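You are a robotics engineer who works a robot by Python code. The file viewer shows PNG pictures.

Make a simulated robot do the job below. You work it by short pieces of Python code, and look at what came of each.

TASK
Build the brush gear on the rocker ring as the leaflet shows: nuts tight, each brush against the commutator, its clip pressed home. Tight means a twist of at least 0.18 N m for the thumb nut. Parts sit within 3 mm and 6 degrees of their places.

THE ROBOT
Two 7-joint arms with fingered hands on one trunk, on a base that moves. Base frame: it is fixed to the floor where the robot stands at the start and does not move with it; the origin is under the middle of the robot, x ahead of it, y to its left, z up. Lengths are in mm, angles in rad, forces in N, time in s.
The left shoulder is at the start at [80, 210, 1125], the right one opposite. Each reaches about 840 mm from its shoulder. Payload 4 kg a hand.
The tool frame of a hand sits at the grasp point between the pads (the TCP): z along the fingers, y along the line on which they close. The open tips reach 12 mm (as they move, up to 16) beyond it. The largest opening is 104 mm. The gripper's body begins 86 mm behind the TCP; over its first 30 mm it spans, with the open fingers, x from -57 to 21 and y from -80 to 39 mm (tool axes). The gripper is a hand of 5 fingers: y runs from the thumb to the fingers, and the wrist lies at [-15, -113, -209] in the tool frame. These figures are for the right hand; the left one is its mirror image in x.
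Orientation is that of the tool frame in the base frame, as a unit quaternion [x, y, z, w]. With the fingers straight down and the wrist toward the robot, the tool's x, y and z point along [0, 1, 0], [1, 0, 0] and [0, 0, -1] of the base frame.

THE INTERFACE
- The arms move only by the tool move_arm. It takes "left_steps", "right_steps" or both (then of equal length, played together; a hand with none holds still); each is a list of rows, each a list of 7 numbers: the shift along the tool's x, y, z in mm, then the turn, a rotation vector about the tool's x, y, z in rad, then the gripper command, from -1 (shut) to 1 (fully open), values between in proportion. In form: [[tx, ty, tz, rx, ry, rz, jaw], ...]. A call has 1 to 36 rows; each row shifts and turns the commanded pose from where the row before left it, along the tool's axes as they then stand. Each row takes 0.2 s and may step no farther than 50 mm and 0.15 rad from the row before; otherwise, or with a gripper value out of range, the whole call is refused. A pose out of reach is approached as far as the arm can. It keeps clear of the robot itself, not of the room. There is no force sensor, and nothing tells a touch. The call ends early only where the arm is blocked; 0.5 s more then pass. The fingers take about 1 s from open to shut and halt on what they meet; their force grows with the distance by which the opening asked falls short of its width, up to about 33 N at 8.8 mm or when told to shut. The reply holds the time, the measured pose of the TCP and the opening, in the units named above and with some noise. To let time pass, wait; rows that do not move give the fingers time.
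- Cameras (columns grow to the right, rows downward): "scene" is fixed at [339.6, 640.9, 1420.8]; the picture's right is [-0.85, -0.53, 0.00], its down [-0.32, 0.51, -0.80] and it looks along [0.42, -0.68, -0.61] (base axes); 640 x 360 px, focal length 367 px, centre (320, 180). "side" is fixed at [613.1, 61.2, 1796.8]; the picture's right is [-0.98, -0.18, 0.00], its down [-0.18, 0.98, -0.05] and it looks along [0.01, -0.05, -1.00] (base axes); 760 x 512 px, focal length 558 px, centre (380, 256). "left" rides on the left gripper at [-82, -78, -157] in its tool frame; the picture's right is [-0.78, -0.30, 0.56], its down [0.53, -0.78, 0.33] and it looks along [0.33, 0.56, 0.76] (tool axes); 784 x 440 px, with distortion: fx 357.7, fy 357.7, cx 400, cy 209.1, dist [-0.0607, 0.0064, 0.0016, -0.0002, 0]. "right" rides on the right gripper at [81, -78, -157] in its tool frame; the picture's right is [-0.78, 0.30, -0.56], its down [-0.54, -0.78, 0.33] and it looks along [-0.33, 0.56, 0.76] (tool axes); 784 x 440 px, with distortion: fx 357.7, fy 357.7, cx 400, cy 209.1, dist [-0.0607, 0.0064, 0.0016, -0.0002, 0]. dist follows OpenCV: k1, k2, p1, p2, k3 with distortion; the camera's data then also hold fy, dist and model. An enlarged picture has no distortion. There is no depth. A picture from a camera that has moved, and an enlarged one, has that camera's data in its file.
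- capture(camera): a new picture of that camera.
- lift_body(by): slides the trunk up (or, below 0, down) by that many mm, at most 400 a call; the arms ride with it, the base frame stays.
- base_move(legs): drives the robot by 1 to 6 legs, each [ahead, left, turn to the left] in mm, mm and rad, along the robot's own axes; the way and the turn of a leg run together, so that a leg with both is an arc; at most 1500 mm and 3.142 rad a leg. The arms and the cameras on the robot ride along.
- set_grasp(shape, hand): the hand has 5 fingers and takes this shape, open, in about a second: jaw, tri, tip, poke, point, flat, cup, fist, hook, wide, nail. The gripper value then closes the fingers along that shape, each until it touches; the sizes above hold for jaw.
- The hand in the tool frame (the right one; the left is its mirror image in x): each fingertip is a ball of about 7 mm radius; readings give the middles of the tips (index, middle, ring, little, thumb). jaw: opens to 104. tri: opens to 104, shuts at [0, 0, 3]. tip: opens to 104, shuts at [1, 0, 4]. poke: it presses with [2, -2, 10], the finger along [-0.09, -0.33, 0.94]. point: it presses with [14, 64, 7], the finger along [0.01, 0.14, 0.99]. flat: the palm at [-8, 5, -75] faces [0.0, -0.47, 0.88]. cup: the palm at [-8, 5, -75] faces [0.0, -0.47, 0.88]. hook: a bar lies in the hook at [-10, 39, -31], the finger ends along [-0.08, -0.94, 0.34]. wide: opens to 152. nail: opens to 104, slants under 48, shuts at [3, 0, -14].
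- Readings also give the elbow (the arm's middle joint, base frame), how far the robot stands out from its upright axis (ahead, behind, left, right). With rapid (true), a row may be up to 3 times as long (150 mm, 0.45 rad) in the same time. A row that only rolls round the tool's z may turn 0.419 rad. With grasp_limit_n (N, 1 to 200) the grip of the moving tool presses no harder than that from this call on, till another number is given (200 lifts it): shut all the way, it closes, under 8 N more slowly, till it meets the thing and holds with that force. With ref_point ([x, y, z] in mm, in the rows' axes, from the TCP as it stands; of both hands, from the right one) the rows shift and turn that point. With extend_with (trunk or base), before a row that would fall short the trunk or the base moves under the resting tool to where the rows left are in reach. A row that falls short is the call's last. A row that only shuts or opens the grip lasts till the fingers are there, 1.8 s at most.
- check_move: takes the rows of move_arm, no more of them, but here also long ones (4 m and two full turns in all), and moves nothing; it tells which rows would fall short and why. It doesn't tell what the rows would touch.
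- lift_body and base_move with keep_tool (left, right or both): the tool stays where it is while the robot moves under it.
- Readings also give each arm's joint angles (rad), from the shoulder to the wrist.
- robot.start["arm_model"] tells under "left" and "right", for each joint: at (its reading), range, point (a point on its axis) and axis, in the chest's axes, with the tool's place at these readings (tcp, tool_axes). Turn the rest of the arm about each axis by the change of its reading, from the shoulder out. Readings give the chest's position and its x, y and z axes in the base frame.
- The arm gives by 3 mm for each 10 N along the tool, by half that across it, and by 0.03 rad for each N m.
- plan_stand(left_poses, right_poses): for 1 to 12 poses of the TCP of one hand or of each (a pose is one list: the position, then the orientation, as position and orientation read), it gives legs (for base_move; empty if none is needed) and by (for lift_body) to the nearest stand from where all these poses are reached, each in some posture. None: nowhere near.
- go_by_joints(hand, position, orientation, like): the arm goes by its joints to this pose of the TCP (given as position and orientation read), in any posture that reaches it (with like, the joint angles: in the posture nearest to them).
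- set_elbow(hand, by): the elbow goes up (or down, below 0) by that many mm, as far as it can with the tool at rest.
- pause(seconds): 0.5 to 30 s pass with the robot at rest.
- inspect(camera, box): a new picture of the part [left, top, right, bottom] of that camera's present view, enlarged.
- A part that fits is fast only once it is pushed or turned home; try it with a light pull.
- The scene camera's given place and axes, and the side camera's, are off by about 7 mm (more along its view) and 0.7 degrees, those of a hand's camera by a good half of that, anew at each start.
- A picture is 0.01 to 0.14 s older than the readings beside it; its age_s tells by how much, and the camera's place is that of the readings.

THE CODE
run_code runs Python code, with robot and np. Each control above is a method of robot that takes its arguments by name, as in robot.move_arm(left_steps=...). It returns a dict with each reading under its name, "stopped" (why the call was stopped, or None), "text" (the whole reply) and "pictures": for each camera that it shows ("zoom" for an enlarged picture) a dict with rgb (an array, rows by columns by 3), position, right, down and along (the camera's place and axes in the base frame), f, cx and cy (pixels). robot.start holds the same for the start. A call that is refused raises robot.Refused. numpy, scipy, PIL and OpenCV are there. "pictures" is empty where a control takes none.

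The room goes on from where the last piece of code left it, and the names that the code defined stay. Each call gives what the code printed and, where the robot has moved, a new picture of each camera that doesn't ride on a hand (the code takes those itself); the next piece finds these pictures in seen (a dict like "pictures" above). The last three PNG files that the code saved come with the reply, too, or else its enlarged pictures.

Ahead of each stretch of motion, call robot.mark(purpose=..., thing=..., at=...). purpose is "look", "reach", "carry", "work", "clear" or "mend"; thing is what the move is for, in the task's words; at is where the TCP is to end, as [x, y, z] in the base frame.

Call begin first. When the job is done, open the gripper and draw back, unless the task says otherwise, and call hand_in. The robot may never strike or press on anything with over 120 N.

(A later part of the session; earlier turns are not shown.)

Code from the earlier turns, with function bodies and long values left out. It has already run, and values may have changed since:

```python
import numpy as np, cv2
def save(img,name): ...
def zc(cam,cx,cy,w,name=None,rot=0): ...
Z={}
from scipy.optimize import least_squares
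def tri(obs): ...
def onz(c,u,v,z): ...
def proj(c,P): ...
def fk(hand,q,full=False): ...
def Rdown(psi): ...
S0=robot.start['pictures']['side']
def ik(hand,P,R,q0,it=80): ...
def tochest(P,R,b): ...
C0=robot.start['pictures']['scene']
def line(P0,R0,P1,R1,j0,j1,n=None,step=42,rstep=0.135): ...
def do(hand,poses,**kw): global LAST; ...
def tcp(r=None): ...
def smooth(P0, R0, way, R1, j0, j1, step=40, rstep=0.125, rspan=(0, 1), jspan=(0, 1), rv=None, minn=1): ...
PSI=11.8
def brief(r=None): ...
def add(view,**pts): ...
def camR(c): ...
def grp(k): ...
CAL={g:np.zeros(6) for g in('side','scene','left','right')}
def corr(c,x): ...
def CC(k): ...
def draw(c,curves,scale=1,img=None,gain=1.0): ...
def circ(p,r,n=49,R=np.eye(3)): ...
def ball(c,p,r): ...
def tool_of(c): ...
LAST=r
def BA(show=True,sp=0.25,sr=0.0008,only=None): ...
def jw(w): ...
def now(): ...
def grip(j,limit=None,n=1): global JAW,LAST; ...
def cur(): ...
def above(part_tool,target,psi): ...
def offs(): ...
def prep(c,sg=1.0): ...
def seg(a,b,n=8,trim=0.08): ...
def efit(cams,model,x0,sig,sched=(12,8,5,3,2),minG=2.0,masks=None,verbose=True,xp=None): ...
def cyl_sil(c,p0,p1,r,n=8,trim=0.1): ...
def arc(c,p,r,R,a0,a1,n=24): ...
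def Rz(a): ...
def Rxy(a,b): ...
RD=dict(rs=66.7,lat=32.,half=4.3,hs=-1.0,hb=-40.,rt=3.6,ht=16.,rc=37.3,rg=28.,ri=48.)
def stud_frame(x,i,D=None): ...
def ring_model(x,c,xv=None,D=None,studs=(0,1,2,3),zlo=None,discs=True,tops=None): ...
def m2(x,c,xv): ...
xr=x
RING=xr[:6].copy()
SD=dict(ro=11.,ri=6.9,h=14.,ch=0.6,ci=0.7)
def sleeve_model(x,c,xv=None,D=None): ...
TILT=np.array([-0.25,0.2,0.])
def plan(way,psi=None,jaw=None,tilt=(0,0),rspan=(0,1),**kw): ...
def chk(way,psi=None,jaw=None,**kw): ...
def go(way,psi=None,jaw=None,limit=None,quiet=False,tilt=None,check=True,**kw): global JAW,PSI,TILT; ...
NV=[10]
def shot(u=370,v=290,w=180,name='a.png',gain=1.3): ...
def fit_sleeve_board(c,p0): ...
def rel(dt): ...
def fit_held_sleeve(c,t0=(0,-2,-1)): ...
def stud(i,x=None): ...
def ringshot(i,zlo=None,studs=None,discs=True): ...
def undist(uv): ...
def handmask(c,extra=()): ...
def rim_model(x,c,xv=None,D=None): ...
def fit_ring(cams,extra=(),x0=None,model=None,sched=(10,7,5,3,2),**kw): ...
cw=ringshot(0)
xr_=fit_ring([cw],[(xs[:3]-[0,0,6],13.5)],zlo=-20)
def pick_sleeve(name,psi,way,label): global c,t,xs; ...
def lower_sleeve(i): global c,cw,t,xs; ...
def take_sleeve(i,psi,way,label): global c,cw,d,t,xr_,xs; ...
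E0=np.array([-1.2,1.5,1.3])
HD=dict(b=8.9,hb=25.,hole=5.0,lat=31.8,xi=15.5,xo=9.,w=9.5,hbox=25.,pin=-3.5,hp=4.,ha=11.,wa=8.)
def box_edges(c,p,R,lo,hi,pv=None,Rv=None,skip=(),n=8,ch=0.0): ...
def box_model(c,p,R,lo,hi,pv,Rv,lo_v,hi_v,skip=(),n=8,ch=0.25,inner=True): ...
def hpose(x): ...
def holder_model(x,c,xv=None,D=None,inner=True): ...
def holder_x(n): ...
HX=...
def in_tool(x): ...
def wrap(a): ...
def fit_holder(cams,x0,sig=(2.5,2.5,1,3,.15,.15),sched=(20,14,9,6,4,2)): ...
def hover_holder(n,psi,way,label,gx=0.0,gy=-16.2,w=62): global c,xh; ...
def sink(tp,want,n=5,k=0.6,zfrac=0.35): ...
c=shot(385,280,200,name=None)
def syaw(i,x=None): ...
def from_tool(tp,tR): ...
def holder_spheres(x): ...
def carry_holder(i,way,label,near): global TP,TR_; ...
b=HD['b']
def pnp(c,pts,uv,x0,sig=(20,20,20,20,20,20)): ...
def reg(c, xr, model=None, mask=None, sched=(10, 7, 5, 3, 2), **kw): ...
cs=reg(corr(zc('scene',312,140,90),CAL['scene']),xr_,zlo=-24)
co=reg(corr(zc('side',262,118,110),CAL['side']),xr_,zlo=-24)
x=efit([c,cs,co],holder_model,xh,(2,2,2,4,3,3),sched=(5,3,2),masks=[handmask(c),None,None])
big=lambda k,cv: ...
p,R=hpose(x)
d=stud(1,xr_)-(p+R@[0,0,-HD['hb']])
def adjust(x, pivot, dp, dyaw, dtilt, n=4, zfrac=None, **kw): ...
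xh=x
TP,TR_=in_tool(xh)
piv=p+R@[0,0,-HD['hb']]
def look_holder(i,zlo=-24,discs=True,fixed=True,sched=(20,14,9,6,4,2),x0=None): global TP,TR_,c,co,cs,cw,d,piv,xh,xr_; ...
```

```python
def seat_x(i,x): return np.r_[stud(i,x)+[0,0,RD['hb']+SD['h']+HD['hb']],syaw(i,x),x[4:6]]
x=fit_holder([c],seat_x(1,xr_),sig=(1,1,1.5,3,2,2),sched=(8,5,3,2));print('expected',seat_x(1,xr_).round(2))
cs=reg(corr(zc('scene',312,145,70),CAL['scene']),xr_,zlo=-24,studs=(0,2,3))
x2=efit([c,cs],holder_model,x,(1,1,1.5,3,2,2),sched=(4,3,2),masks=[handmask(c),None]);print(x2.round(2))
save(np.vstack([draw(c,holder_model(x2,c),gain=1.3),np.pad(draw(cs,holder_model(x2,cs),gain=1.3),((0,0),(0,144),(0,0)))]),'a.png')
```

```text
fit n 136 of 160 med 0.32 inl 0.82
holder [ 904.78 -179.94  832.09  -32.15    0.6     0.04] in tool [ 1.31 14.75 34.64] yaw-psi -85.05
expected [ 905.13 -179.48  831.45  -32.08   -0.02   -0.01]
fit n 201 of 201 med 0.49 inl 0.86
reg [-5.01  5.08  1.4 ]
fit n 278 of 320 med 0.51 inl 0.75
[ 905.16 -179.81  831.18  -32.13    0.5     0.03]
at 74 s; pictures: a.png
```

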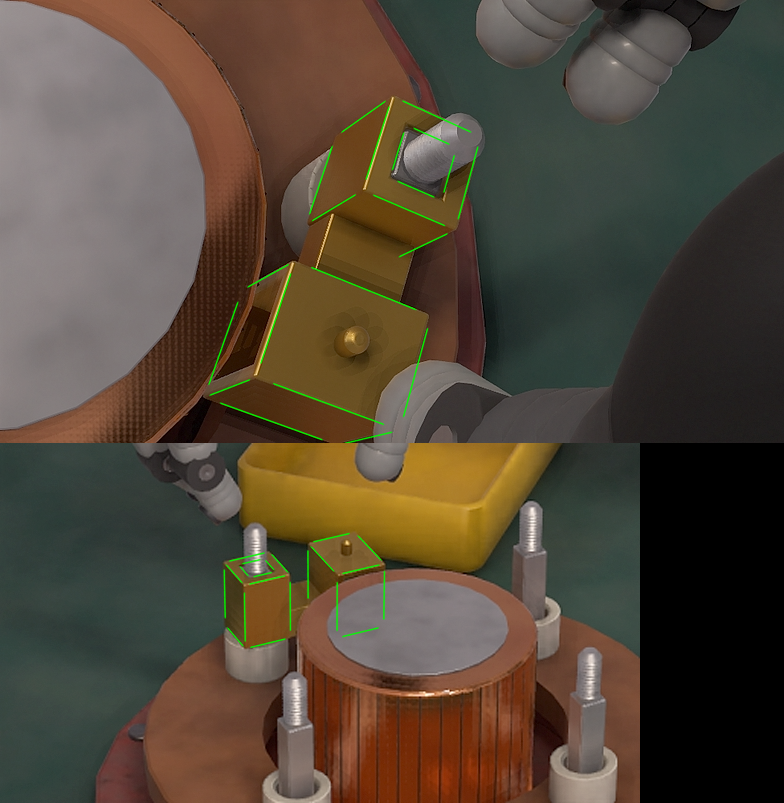

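```python
def fit_ring(cams,extra=(),x0=None,model=None,sched=(10,7,5,3,2),**kw):
    x0=RING if x0 is None else x0
    m=model or (lambda x,c,xv:ring_model(x,c,xv,**kw))
    x=efit(cams,m,x0,[1.8,1.8,1.3,.2,.15,.15],sched=sched,masks=[handmask(c,extra) for c in cams],xp=RING);print('ring',x.round(2));return x
p,R=hpose(HX['A']);tg=p+R@[-3.3,-16,22]-E0*[1,1,0]
way=[cur()+[0,0,35],(820,-40,890),tg+[0,0,45],tg]
print(chk(way,-75.3,jw(62),tilt=(0,0),rspan=(0.1,0.9)))
BASE=(315.8,10.6,11.86,1125)
def elbow_track(way,psi,**kw):
    ps=plan(way,psi,**kw)[0];q=np.array(LAST['right_joint angles'])
    for P,R,_ in ps:
        q,ok=ik('right',*tochest(P,R,(320,12,11.86,1125)),q)
    el=fk('right',q,True)[2][3];print(ok,q.round(2),Rz(11.86)@el+[320,12,1125])
elbow_track(way,-75.3,tilt=(0,0),rspan=(0.1,0.9))
```

```text
True
True [-0.02  1.42 -1.74  1.24  1.27 -1.97  2.79] [ 732.68777869 -130.58888002 1083.73495881]
at 74 s; pictures: scene, side
```

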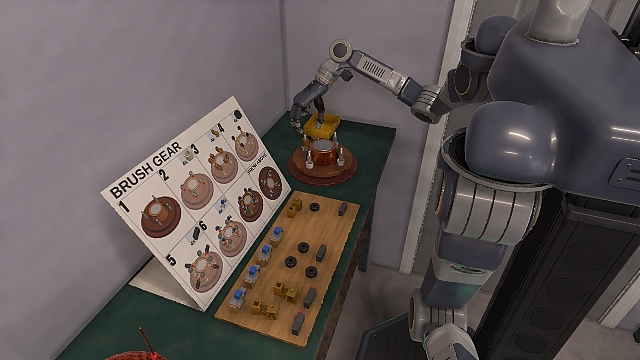

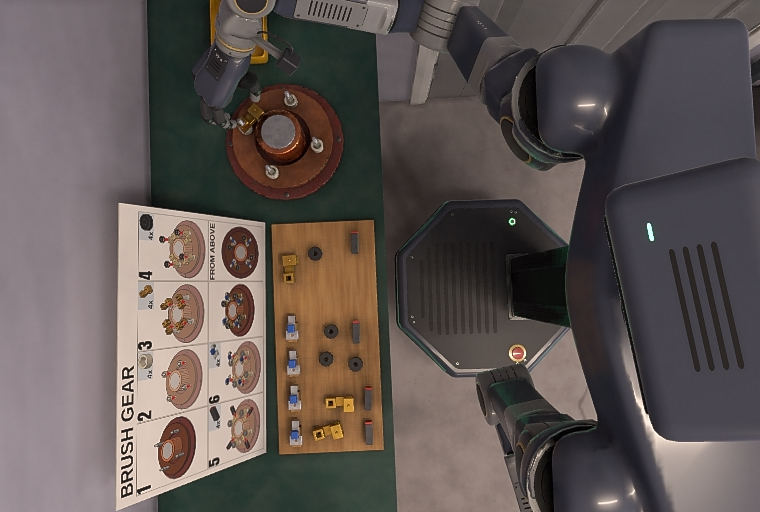

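```python
def hover_holder(n,psi,way,label,gx=0.0,gy=-16.0,w=62,rspan=(0.1,0.8)):
    global c,xh
    p,R=hpose(HX[n]);tg=p+R@[gx,gy,22]-E0*[1,1,0]
    robot.mark(purpose='reach',thing=label,at=[tg[0],tg[1],784])
    go(way+[tg+[0,0,50],tg],psi,jw(w),jspan=(0.1,0.4),rspan=rspan,tilt=(0,0))
    c=shot(370,285,230,name=None);xh=fit_holder([c],HX[n],sig=(3,3,1.5,3,.15,.15));save(draw(c,holder_model(xh,c),gain=1.3),'a.png')
hover_holder('A',-75.3,[cur()+[0,0,35],(820,-40,890)],'second brush holder',gx=-3.3)
```

```text
t 80.6 P [778.   57.1 815. ] err [-0.7 -0.9  0.7] rot err deg [0.11 0.01 0.23] w 65.5 tips [9.3, 39.2, 4.3] [-0.2, -40.9, 3.0] elbow [735.2, -121.9, 1127.9] q [-0.05  1.56 -1.92  1.27  1.46 -1.84  2.83]
fit n 157 of 160 med 0.52 inl 0.75
holder [775.71  76.25 792.73  14.86   0.02   0.03] in tool [  3.02 -18.87  22.34] yaw-psi 90.16
at 81 s; pictures: scene, side, a.png
```

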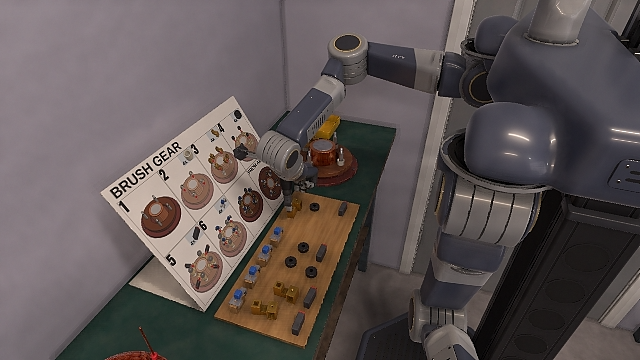

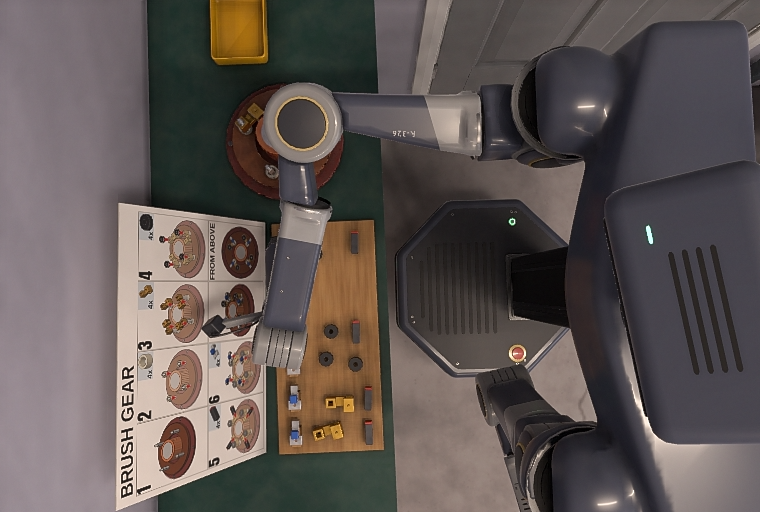

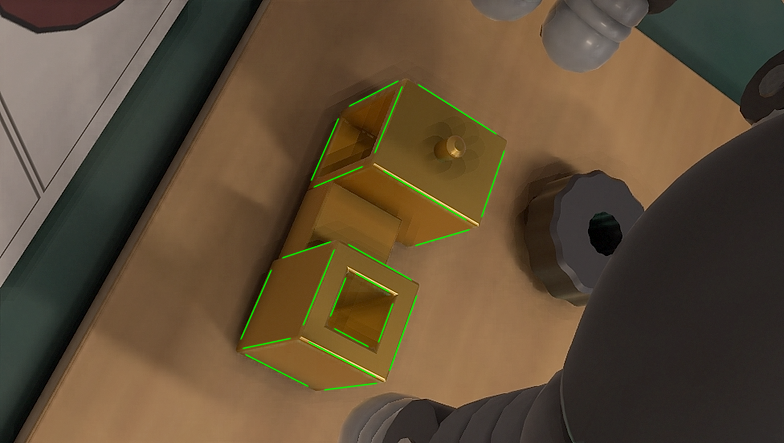

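```python
sink(in_tool(xh)[0],[3.5,-17.8,-8.0],k=0.2)
grip(-1,16)
c=shot(385,280,200,name=None);xh=fit_holder([c],xh,sig=(3,3,1.2,4,2,2),sched=(30,20,14,9,6,4,2));save(draw(c,holder_model(xh,c),gain=1.3),'a.png')
```

```text
t 81.9 P [776.8  60.  785.3] err [-1.2  1.6  1.5] rot err deg [0.11 0.01 0.23] w 65.5 tips [9.3, 39.2, 4.3] [-0.2, -40.9, 3.0] elbow [733.8, -109.9, 1110.6] q [-0.07  1.5  -1.96  1.22  1.44 -1.79  2.83]
grip w 43.8 [[9.4, 28.0, 4.1], [-9.4, 27.9, 4.5], [-0.1, -32.8, 2.3]] None
fit n 116 of 160 med 0.33 inl 0.78
holder [775.95  77.23 793.44  14.57  -0.03   0.76] in tool [  3.62 -18.31  -7.33] yaw-psi 89.87
at 83 s; pictures: scene, side, a.png
```

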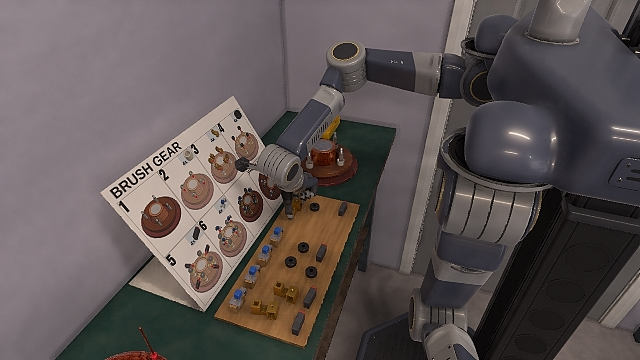

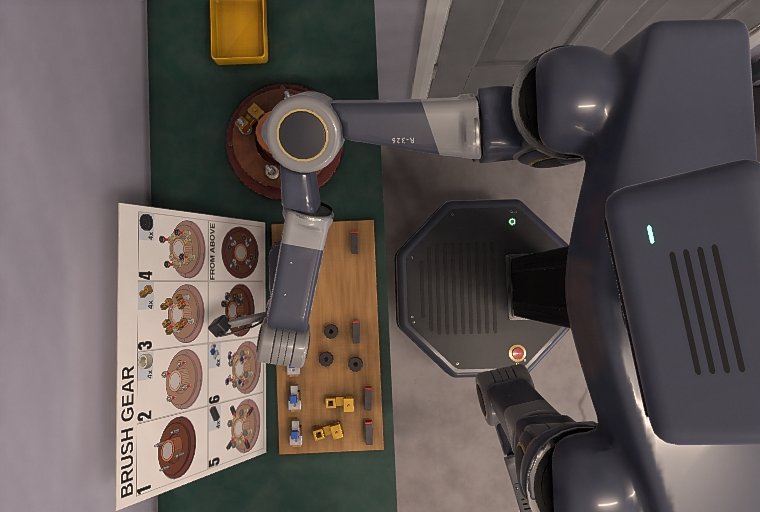

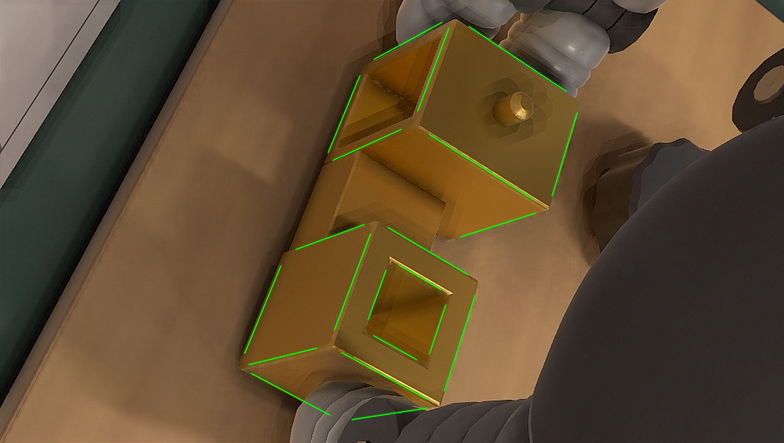

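```python
def look_holder(i,zlo=-24,discs=True,sched=(20,14,9,6,4,2),x0=None,studs=(0,1,2,3),fixed=True):
    global c,cw,xh,xr_,d,TP,TR_,piv,cs,co
    c=shot(365,280,200,name=None);cw=ringshot(i)
    xh=fit_holder([c],from_tool(TP,TR_) if x0 is None else x0,sig=(3,3,1.5,5,4,4),sched=sched);TP,TR_=in_tool(xh)
    ex=holder_spheres(xh)+[s for j in DONE for s in holder_spheres(seat_x(j,RING))]
    xr_=fit_ring([cw],ex,sched=(10,8,6,4,3,2),zlo=zlo,discs=discs,studs=studs);xr_=fit_ring([cw,c],ex,x0=xr_,sched=(4,3,2),zlo=zlo,discs=discs,studs=studs)
    ims=[draw(k,ring_model(xr_,k,zlo=zlo,discs=discs,studs=studs)+holder_model(xh,k),gain=1.3) for k in(c,cw)]
    if fixed:
        u,v=proj(corr(C0,CAL['scene']),stud(i))[0];cs=corr(zc('scene',(u+322)/2,v-3,80),CAL['scene'])
        ims.append(np.pad(draw(cs,[],gain=1.3),((0,0),(0,144),(0,0))))
    save(np.vstack(ims),'a.png');report_holder(i)
def report_holder(i):
    global piv,d
    p,R=hpose(xh);piv=p+R@[0,0,-HD['hb']];d=stud(i,xr_)-piv;print('stud - hole bottom',d.round(2),'in tool',(Rdown(PSI).T@d).round(2),'yaw err',round(wrap(syaw(i,xr_)-xh[3]),2),'tilt',(xh[4:]-xr_[4:]).round(2),'tips',np.array(LAST['right_fingertips'])[[0,1,4]].tolist())
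DONE=[1]
def carry_holder(i,way,label,near):
    global TP,TR_
    TP,TR_=in_tool(xh);psi=PSI+wrap(syaw(i)-xh[3]);psi=near+wrap(psi-near)
    tg=above(TP,stud(i)+[0,0,RD['ht']+5+HD['hb']],psi)-E0*[1,1,0]
    robot.mark(purpose='carry',thing=label+' onto its stud',at=[tg[0],tg[1],823])
    go([cur()+[0,0,70]]+way+[tg+[0,0,22],tg+[0,0,8],tg],psi,rspan=(0.2,0.8),step=36)
    look_holder(i)
carry_holder(0,[(815,-30,890)],'second brush holder',-32)
```

```text
t 86.7 P [ 853.7 -121.3  870.5] err [-1.5  0.4  1.5] rot err deg [-0.26 -0.01  0.02] w 41.7 tips [9.0, 27.0, 4.0] [-0.1, -32.8, 2.3] elbow [684.6, -350.2, 1181.8] q [ 0.76  1.74 -1.87  1.86  1.03 -1.45  1.96]
fit n 118 of 160 med 0.59 inl 0.77
holder [ 839.93 -109.24  876.68   57.63    0.23   -0.3 ] in tool [  3.31 -18.54  -7.06] yaw-psi 89.5
fit n 32 of 238 med 0.18 inl 0.94
ring [ 835.37 -174.08  831.14   86.42   -0.     -0.01]
fit n 61 of 476 med 0.37 inl 0.93
ring [ 835.34 -174.27  830.94   86.44   -0.01   -0.02]
stud - hole bottom [ -0.57   1.44 -20.65] in tool [ 0.92 -1.25 20.65] yaw err 0.43 tilt [ 0.24 -0.28] tips [[9.0, 27.0, 4.0], [-9.4, 27.9, 4.5], [-0.1, -32.8, 2.3]]
at 87 s; pictures: scene, side, a.png
```

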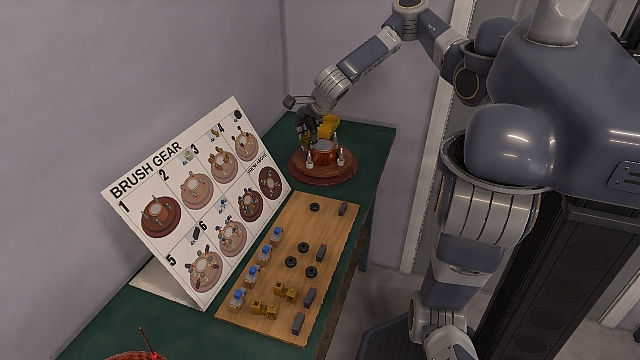

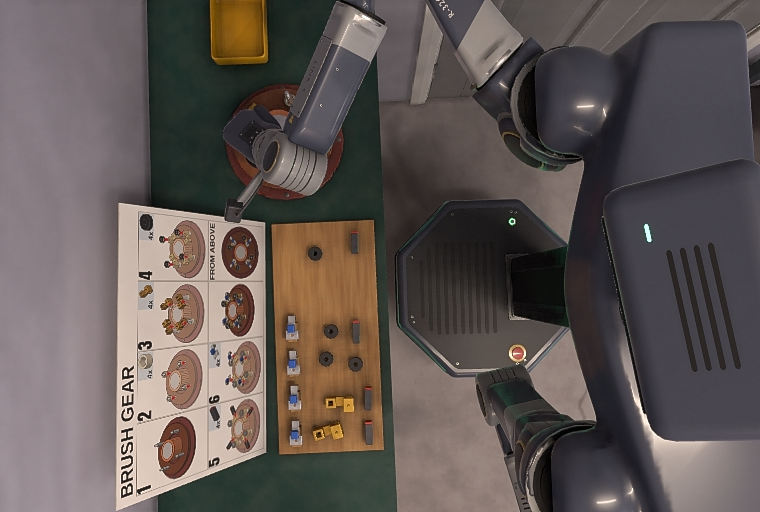

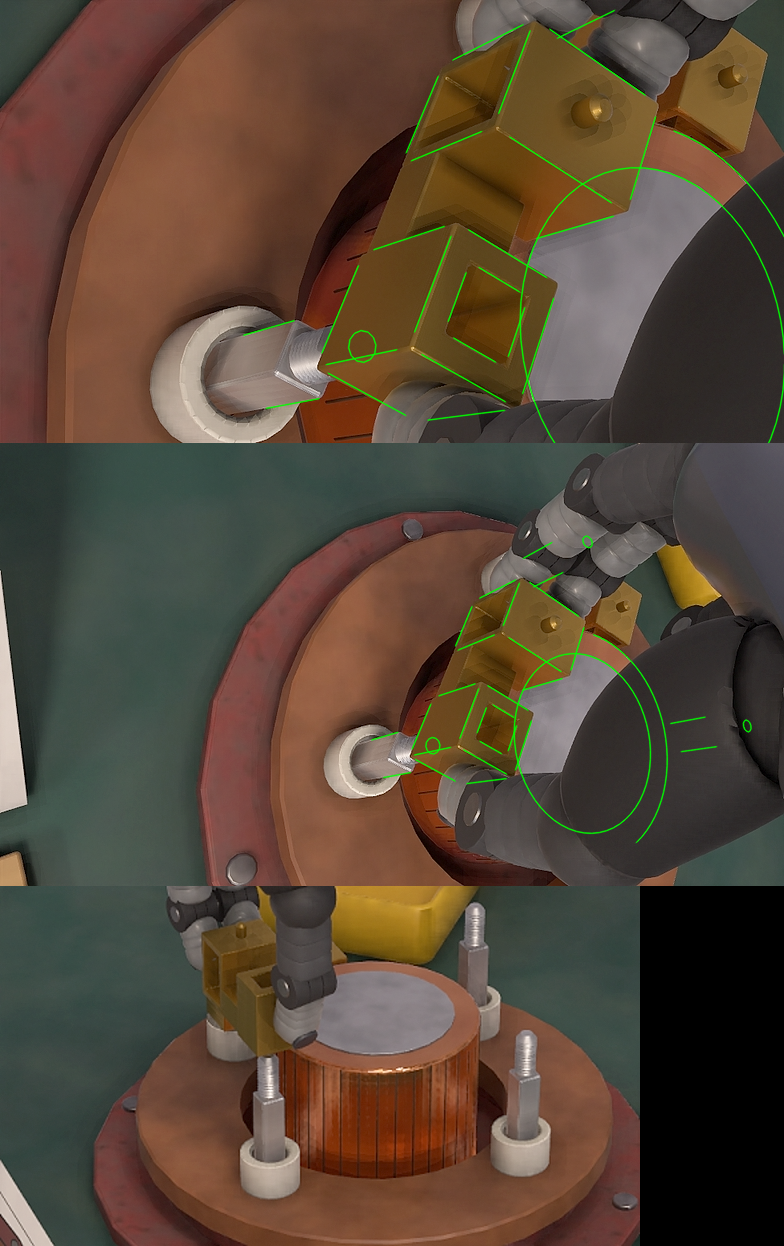

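```python
def shoulder(x,c,xv,i,hs):
    p,R=stud_frame(x,i);pv,Rv=stud_frame(xv,i);d=Rv.T@(c['position']-pv);h=RD['half']-0.15;sx,sy=np.sign(d[:2]);L=lambda a,b:p+R@[a*h,b*h,hs];out=[]
    if abs(d[0])>12: out.append(seg(L(sx,-1),L(sx,1),8,0.15))
    if abs(d[1])>12: out.append(seg(L(-1,sy),L(1,sy),8,0.15))
    return out
cams=[CC(k) for k in('r8_s1','r8_t')]
m=lambda x,c,xv:sum([shoulder(xr[:6],c,xr[:6],i,x[0]) for i in(0,2)],[])
hs=efit(cams,m,[-2.0],[2],sched=(8,5,3));print(hs);RD['hsh']=float(hs[0])
def ring2(x,c,xv=None,studs=(0,1,2,3),**kw):
    xv=x if xv is None else xv
    return ring_model(x,c,xv,studs=studs,**kw)+sum([shoulder(x,c,xv,i,RD['hsh']) for i in studs],[])
# register the fixed cameras to the ring once, from the clear early pictures
FIX={}
for g,k in(('scene','c_ring'),('side','s_ring')):
    cc=CC(k);x=efit([cc],ring_model,RING,[4,4,4,.1,.05,.05],sched=(12,8,5,3,2));FIX[g]=x[:3]-RING[:3];print(g,FIX[g],x[3:])
def fz(g,u,v,w):
    cc=corr(zc(g,u,v,w),CAL[g]);cc['position']=cc['position']-FIX[g];cc['fixed']=True;return cc
def fzat(g,P,w):
    cc=corr({'scene':C0,'side':S0}[g],CAL[g]);u,v=proj(cc,np.array(P)+FIX[g])[0];return fz(g,u,v,w)
def joint(part_model,xp0,off0,hand,fixed,env,ex=(),sig=(2,2,2,4,3,3),sched=(6,4,3,2)):
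    # xp: part pose in the ring's frame; off: what the hand camera's frame is shifted by
    n=len(xp0)
    def m(x,c,xv):
        if c.get('fixed'): return part_model(x[:n],c,xv[:n])
        sh=lambda y:np.r_[y[:3]+y[n:n+3],y[3:n]]
        if c.get('env'): return env(RING+np.r_[x[n:n+3],0,x[n+3:n+5]],c,RING+np.r_[xv[n:n+3],0,0,0])
        return part_model(sh(x),c,sh(xv))
    cams=[hand[0]]+[dict(k,env=True) for k in hand]+list(fixed)
    masks=[handmask(hand[0])]+[handmask(k,ex) for k in hand]+[scenemask(k) for k in fixed]
    x=efit(cams,m,np.r_[xp0,off0,0,0],list(sig)+[1.5,1.5,1.2,.15,.15],sched=sched,masks=masks,xp=np.r_[xp0,0,0,0,0,0])
    ims=[draw(k,m(x,k,x)+(m(x,dict(k,env=True),x) if not k.get('fixed') else []),gain=1.3) for k in [hand[0]]+list(fixed)]
    save(np.vstack([np.pad(i,((0,0),(0,784-i.shape[1]),(0,0))) for i in ims]),'a.png');return x[:n],x[n:n+3]
def scenemask(c):
    H,W=c['rgb'].shape[:2];m=np.zeros((H,W),np.uint8);P,R=tcp();T=np.array(LAST['right_fingertips'])
    for i,base in((0,[6,45,-85]),(1,[-11,45,-85]),(4,[0,-45,-45])):
        if T[i][2]<-20: continue
        if (R@T[i])@(-np.array(c['along']))<-3: continue
        mid=T[i]+([0,14,-24] if i<4 else [0,-11,-14])
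        for a,b_ in((T[i],mid),(mid,np.array(base,float))):
            for s in np.linspace(0,1,8):
                q=P+R@(a+(b_-a)*s);u,v=proj(c,q)[0];cv2.circle(m,(int(u),int(v)),int(9.5*c['f']/((q-c['position'])@c['along'])),1,-1)
    return m>0
def joint_holder(i,fixed=('scene',),studs=(0,1,2,3),discs=True):
    global xh,xr_,xj,oj
    o=xr_[:3]-RING[:3];fx=[fzat(g,xh[:3]-o-[0,0,15],{'scene':50,'side':70}[g]) for g in fixed]
    ex=holder_spheres(xh)+[s for j in DONE for s in holder_spheres(seat_x(j,xr_))]
    xj,oj=joint(holder_model,xh-np.r_[o,0,0,0],o,[c,cw],fx,lambda x,c,xv:ring2(x,c,xv,zlo=-24,studs=studs,discs=discs),ex)
    xh=xj+np.r_[oj,0,0,0];xr_=RING+np.r_[oj,0,0,0];print('joint',xj.round(2),oj.round(2));report_holder(i)
joint_holder(0,studs=(0,))
```

```text
fit n 32 of 64 med 0.65 inl 0.75
[-2.65158633]
fit n 268 of 278 med 0.26 inl 0.94
scene [-3.04171489  4.78945485  3.51536329] [86.37276389  0.00647551  0.0119198 ]
fit n 274 of 278 med 0.25 inl 0.87
side [-1.49672618  1.86615627  2.11313159] [86.34741493 -0.00132597  0.00339981]
fit n 327 of 606 med 0.5 inl 0.79
joint [ 840.81 -108.73  876.86   57.22    0.49   -0.04] [-0.92 -0.15  0.33]
stud - hole bottom [ -0.42   1.09 -20.68] in tool [ 0.7  -0.93 20.68] yaw err 0.79 tilt [ 0.49 -0.04] tips [[9.0, 27.0, 4.0], [-9.4, 27.9, 4.5], [-0.1, -32.8, 2.3]]
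at 87 s; pictures: a.png
```

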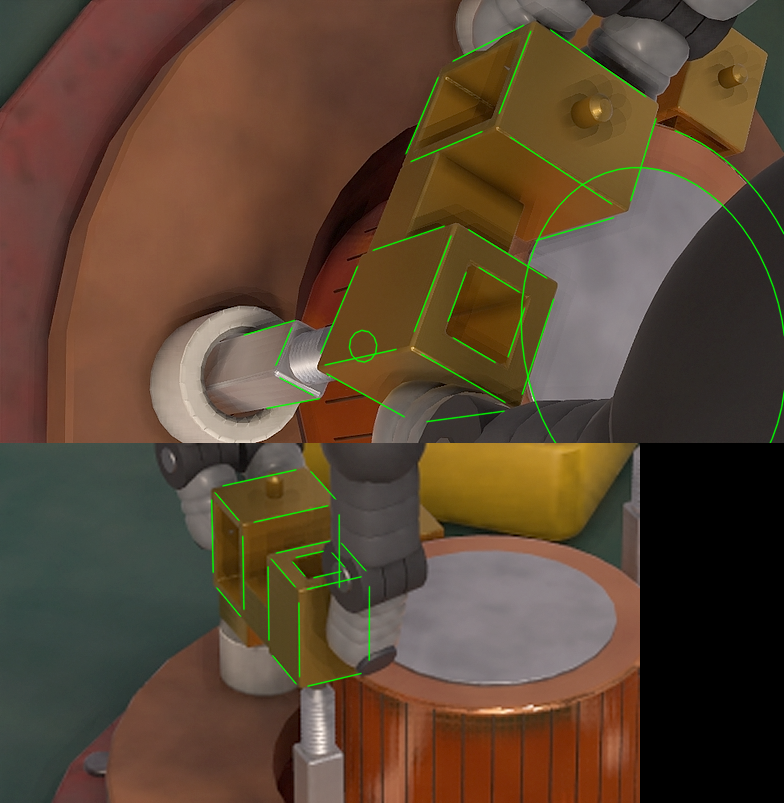

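```python
def thread_holder(i,depth=5.5,k=0.3):
    e=k*(offs()-E0)*[1,1,0]
    adjust(xh,piv,[d[0]+e[0],d[1]+e[1],d[2]+RD['hsh']-depth],wrap(syaw(i,xr_)-xh[3]),-(xh[4:6])*(np.abs(xh[4:6]).max()>1.0),n=8,zfrac=0.15)
    quick_holder(i)
def quick_holder(i):
    global c,xh,TP,TR_,xr_
    t0=TP.copy();c=shot(385,280,200,name=None);xh=fit_holder([c],from_tool(TP,TR_),sig=(3,3,2,5,4,4));TP,TR_=in_tool(xh)
    print('slip in tool',(TP-t0).round(2));u=fzat('scene',stud(i),55)
    save(np.vstack([draw(c,holder_model(xh,c),gain=1.3),np.pad(draw(u,[],gain=1.3),((0,0),(0,144),(0,0)))]),'a.png')
    return TP-t0
thread_holder(0)
```

```text
t 88.8 P [ 854.6 -118.4  840.4] err [-0.3  2.3  0.2] rot err deg [ 0.21 -0.14  0.15] w 41.8 tips [9.0, 27.0, 4.0] [-0.1, -32.8, 2.3] elbow [683.9, -349.6, 1164.6] q [ 0.74  1.67 -1.94  1.83  0.94 -1.4   2.  ]
fit n 118 of 160 med 0.5 inl 0.83
holder [ 839.61 -105.76  848.85   58.36    0.48   -0.17] in tool [  4.11 -19.43  -8.57] yaw-psi 89.43
slip in tool [ 0.8  -0.89 -1.51]
at 89 s; pictures: scene, side, a.png
```

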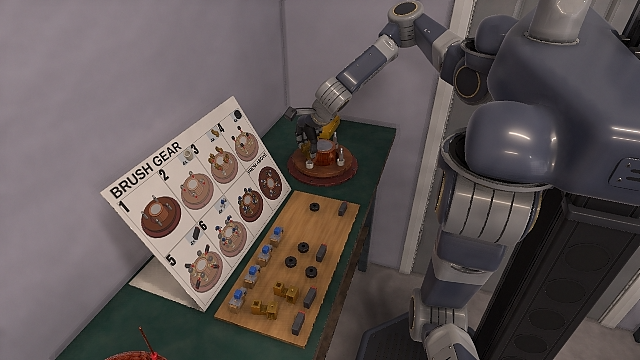

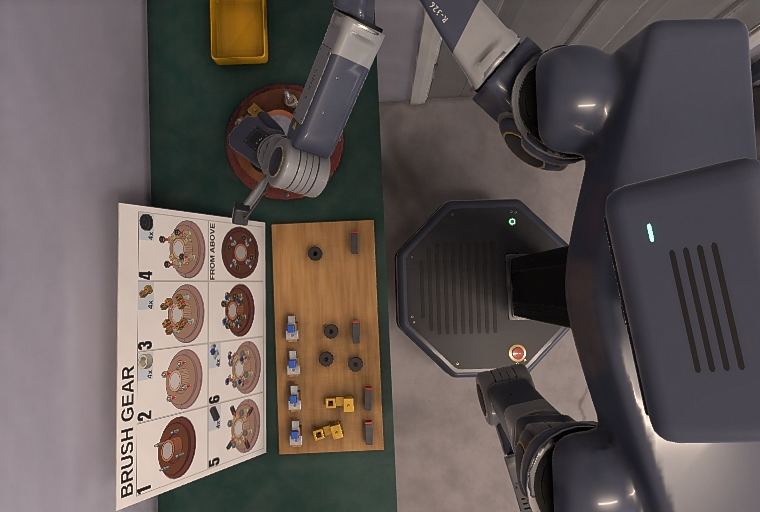

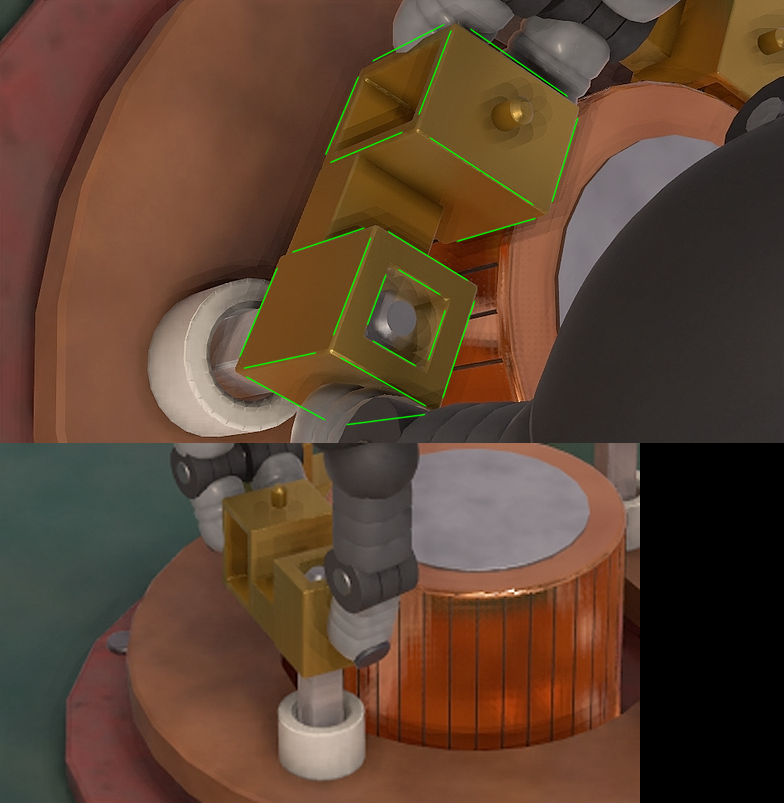

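```python
def seat_holder(i,label,dz=-17.8):
    go([cur()+[0,0,dz]],minn=4)
    s=quick_holder(i)
seat_holder(0,'')
robot.mark(purpose='clear',thing='second brush holder',at=list(cur()+[0,0,65]))
grip(jw(58),200)
c=shot(385,280,200,name=None);xh=fit_holder([c],from_tool(TP,TR_),sig=(3,3,2,5,4,4))
u=fzat('scene',stud(0),55);save(np.vstack([draw(c,holder_model(xh,c),gain=1.3),np.pad(draw(u,holder_model(seat_x(0,RING),u),gain=1.3),((0,0),(0,144),(0,0)))]),'a.png')
```

```text
t 89.8 P [ 855.5 -118.8  824.2] err [0.6 1.9 1.8] rot err deg [0.1  0.06 0.15] w 41.8 tips [9.0, 27.0, 4.0] [-0.1, -32.8, 2.3] elbow [687.9, -345.1, 1155.9] q [ 0.73  1.65 -1.98  1.82  0.91 -1.38  2.02]
fit n 109 of 160 med 0.6 inl 0.8
holder [ 840.5  -104.98  831.23   58.48   -0.09    0.14] in tool [  3.95 -19.72  -8.24] yaw-psi 89.55
slip in tool [-0.15 -0.29  0.32]
grip w 61.1 [[9.5, 37.4, 4.2], [-8.6, 36.8, 4.2], [0.6, -37.8, 3.4]] None
fit n 137 of 160 med 0.48 inl 0.72
holder [ 840.48 -105.23  830.85   58.54   -0.08    0.1 ] in tool [  3.68 -20.26  -7.75] yaw-psi 89.61
at 91 s; pictures: scene, side, a.png
```

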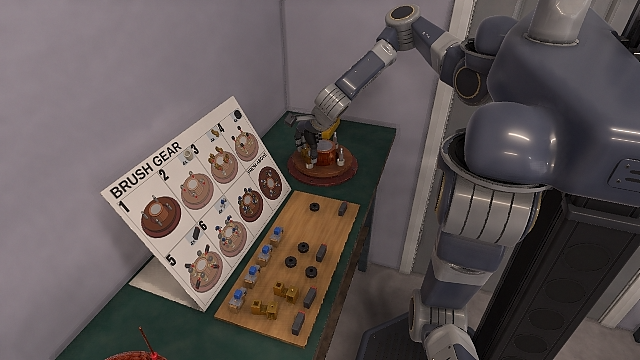

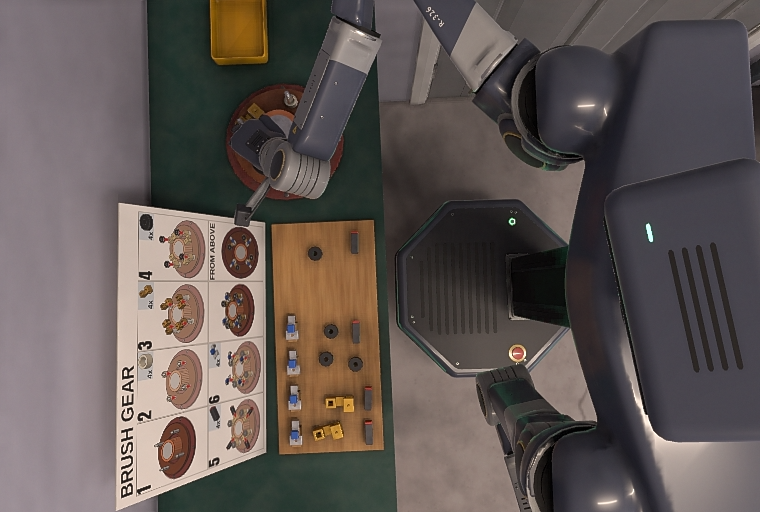

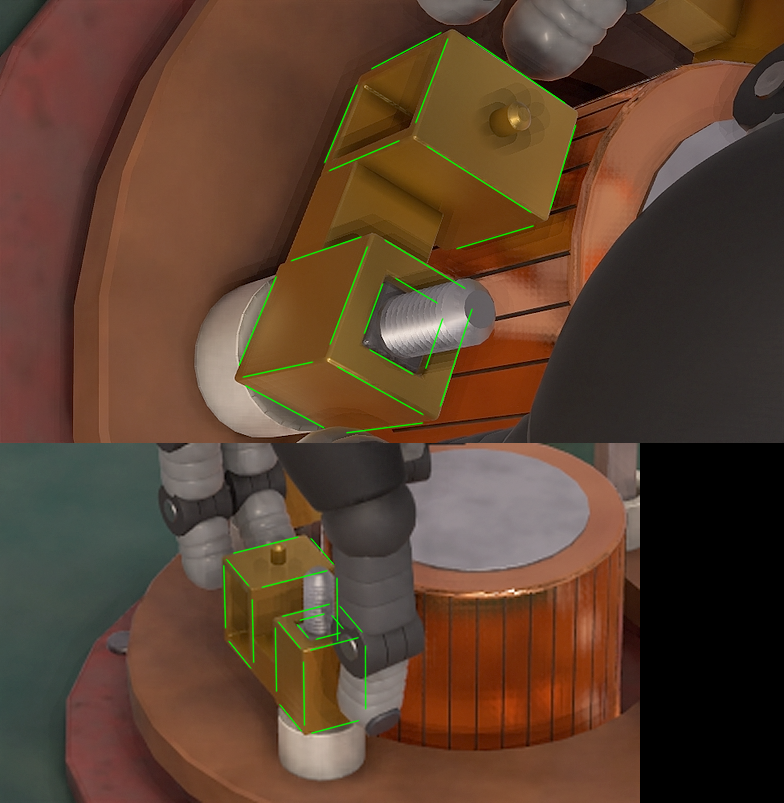

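```python
DONE=[0,1]
go([cur()+[-0.5,0.5,35],cur()+[-25,35,68]])
r=robot.set_grasp(shape='tip',hand='right');LAST=r;JAW=1.0
p,R=hpose(HX['C']);tg=p+R@[-1.3,-13,22]-E0*[1,1,0];way=[(720,140,880),tg+[0,0,50],tg]
print(chk(way,11.5,jw(60),rspan=(0.1,0.8)));elbow_track(way,11.5,rspan=(0.1,0.8))
```

```text
t 92.5 P [828.9 -85.8 893. ] err [-1.  -0.1  2.6] rot err deg [ 0.06 -0.1   0.15] w 60.7 tips [9.5, 37.4, 4.2] [0.6, -37.8, 3.4] elbow [693.3, -328.4, 1188.8] q [ 0.67  1.77 -1.81  1.91  1.09 -1.56  2.04]
True
True [-0.47  1.51 -1.87  1.35  0.96 -1.47  1.96] [ 684.95613501   -6.67022875 1114.65686635]
at 93 s; pictures: scene, side
```

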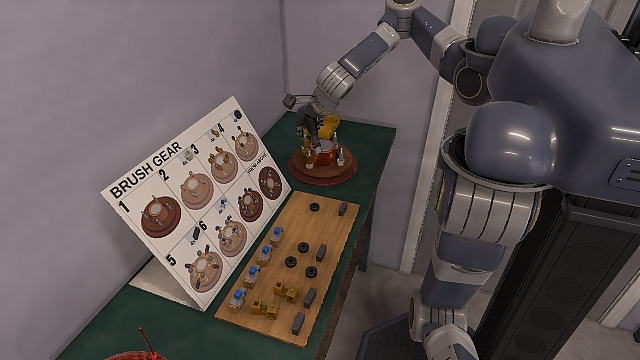

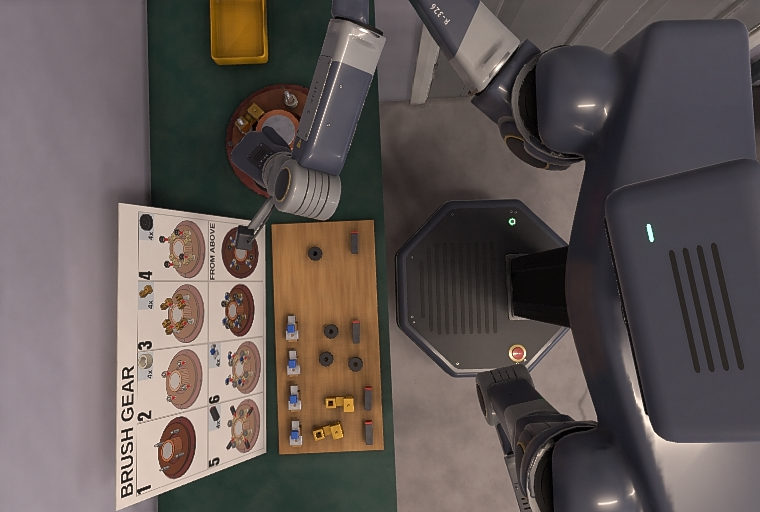

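```python
hover_holder('C',11.5,[(720,140,880)],'third brush holder',gx=-1.3,gy=-14,w=59)
print(LAST['right_fingertips'])
Z['r_hC']=zc('right',330,320,330);save(draw(CC('r_hC'),[],gain=1.3),'b.png')
u=fzat('scene',HX['C'][:3]+[-20,0,0],60);save(draw(u,[],gain=1.3),'c.png')
```

```text
t 97.5 P [647.  278.6 816.3] err [-1.5  0.4  2. ] rot err deg [ 0.09 -0.07 -0.14] w 60.7 tips [-0.9, 38.1, 3.7] [-0.6, -38.8, 3.4] elbow [681.1, -3.5, 1117.1] q [-0.47  1.53 -1.88  1.36  0.97 -1.48  1.98]
fit n 149 of 160 med 0.37 inl 0.85
holder [660.26 280.11 793.22 -78.45  -0.01   0.04] in tool [-0.34 13.31 23.66] yaw-psi -89.95
[[-0.9, 38.1, 3.7], [-9.5, -3.7, -47.6], [-24.3, -7.0, -54.8], [-35.3, -8.1, -61.8], [-0.6, -38.8, 3.4]]
at 97 s; pictures: scene, side, a.png, b.png, c.png
```

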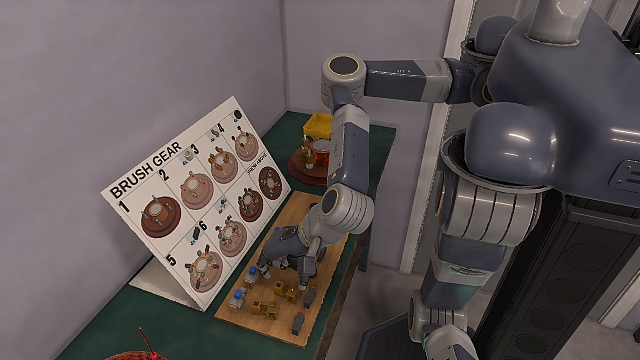

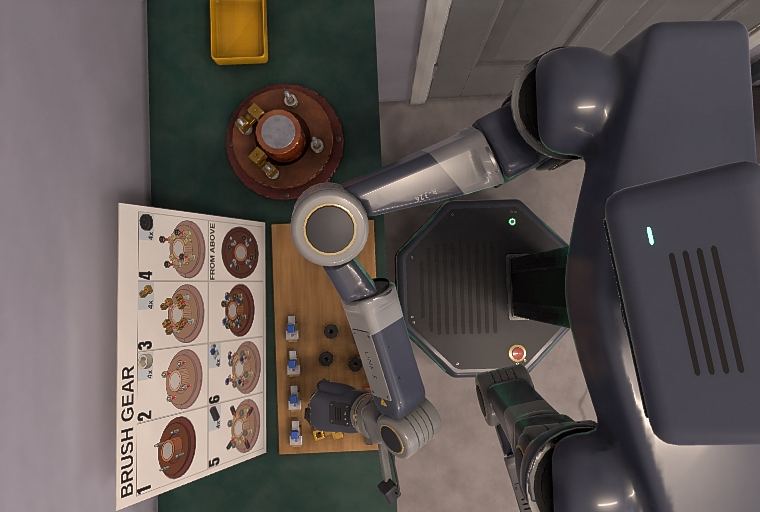

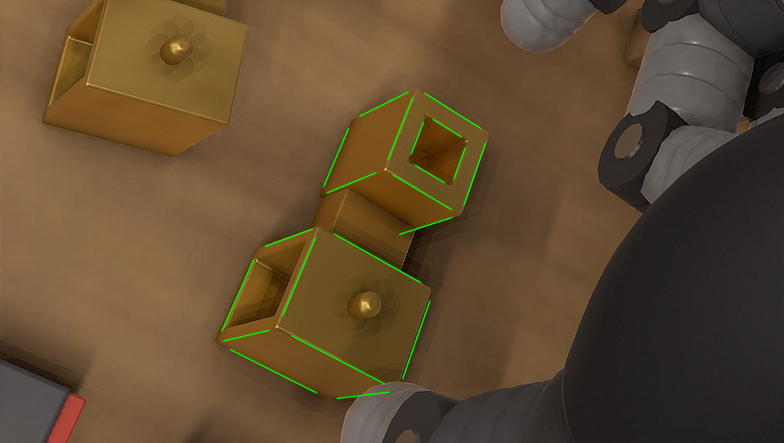

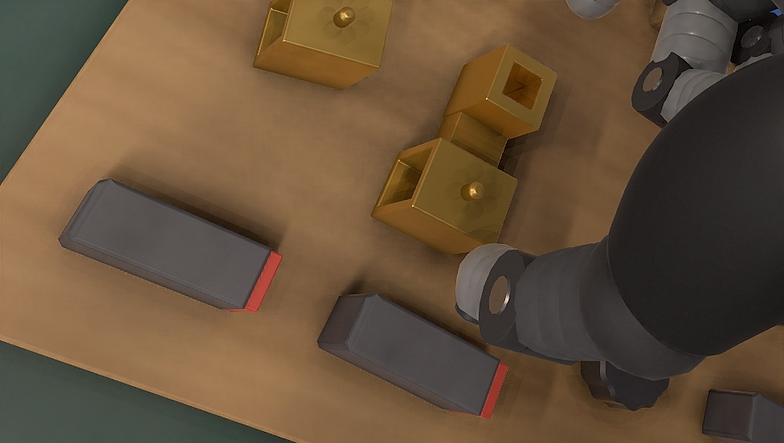

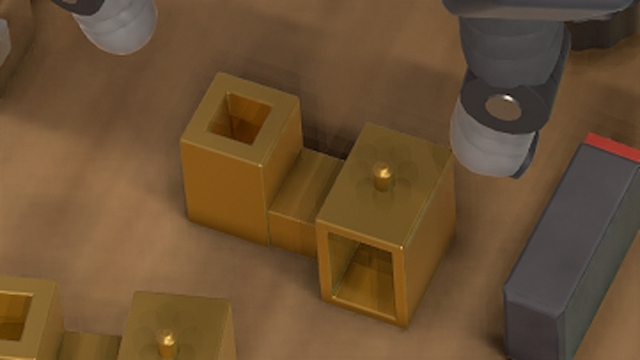

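```python
BD=dict(L=38.5,w=6.2,h=19.,cap=3.5,wc=5.8,hc=0.6)
# brush frame: origin at the top centre of the joint between grey body and red cap, x toward the red end, z up
def brush_model(x,c,xv=None,D=None):
    D=D or BD;p,R=hpose(x);pv,Rv=hpose(x if xv is None else xv)
    bd=lambda D:([-D['L'],-D['w'],-D['h']],[0,D['w'],0])
    out=box_model(c,p,R,*bd(D),pv,Rv,*bd(BD),n=12,ch=0.5,skip=[((0,1),(2,0))])
    return out
c2=CC('r_hC')
def brush_init(c,uv_front,uv_joint,z=786.5):
    a=onz(c,*uv_front,z);b_=onz(c,*uv_joint,z);v=b_-a;print(np.linalg.norm(v));return np.r_[b_,np.degrees(np.arctan2(v[1],v[0])),0,0]
bk=['L','w','h'];m=lambda x,c,xv:brush_model(x[:6],c,xv[:6],dict(BD,**dict(zip(bk,x[6:]))))
ims=[];BX={}
for nm,cc,a,b_ in(('3',c2,(360,318),(490,386)),('4',c2,(85,208),(256,277)),('1',CC('r_brA'),(596,157),(494,374)),('2',CC('r6_b'),(405,318),(618,425))):
    x0=brush_init(cc,a,b_)
    x=efit([cc],m,np.r_[x0,[BD[k] for k in bk]],[2,2,.3,3,.1,.1,2,1,2],sched=(12,8,5,3,2),masks=[handmask(cc)]);print(nm,x.round(2));BX[nm]=x[:6];ims.append(draw(cc,m(x,cc,x),gain=1.4))
save(np.vstack([np.hstack(ims[1:3]),np.hstack([ims[0],ims[3]])]),'a.png')
p,R=hpose(xh);print('brush 3 in holder frame',R.T@(BX['3'][:3]-p))
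```

```text
36.239385830362124
fit n 94 of 108 med 0.33 inl 0.84
3 [599.01 244.42 786.51 -80.34  -0.     0.01  37.47   6.43  19.69]
35.9550853988949
fit n 105 of 108 med 0.2 inl 0.98
4 [587.56 303.99 786.5  -77.02  -0.01   0.01  37.62   6.19  20.73]
35.521049755717456
fit n 88 of 96 med 0.28 inl 0.82
1 [675.92 -26.06 786.5  -80.04  -0.01  -0.01  37.1    6.35  21.84]
36.134498439322655
fit n 62 of 84 med 0.23 inl 0.84
2 [644.29 132.29 786.51 -78.4   -0.01  -0.01  37.96   6.55  20.7 ]
brush 3 in holder frame [ 22.70272705 -67.14524372  -6.76031103]
at 97 s; pictures: a.png
```

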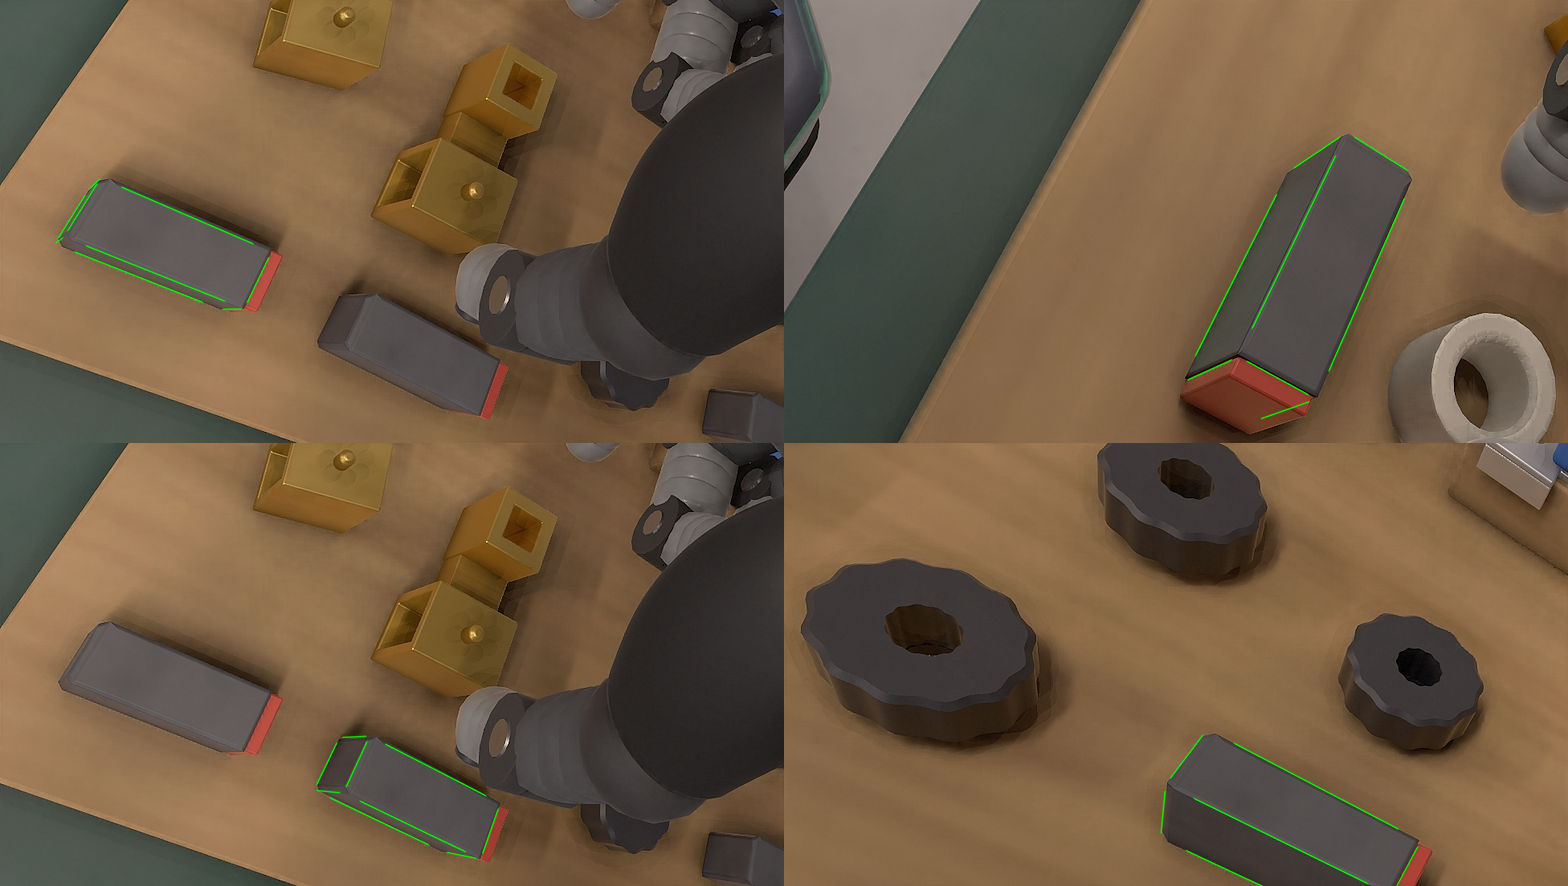

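```python
P,R=tool_of(Z['r_hC']);Pr,Rr=tcp()
p,e=tri([(c2,500,295),(u,503,107)]);print('IP screw',R.T@(p-P),e)
T=np.array(LAST['right_fingertips'])
u2=fzat('scene',Pr+[0,0,10],55)
g=[]
for y in range(-60,61,10): g.append((np.array([P+R@[0,y,z] for z in(-40,10)]),(0,255,0)))
for z in range(-40,11,10): g.append((np.array([P+R@[0,y,z] for y in(-60,60)]),(0,255,255) if z==0 else (0,255,0)))
save(draw(u2,g+[(ball(u2,P+R@T[i],7),(255,0,0)) for i in(0,4)],scale=2,gain=1.5),'a.png')
```

```text
IP screw [ 14.80339573 -47.94856994 -30.11830113] [0.3, 0.3]
at 97 s; pictures: a.png
```

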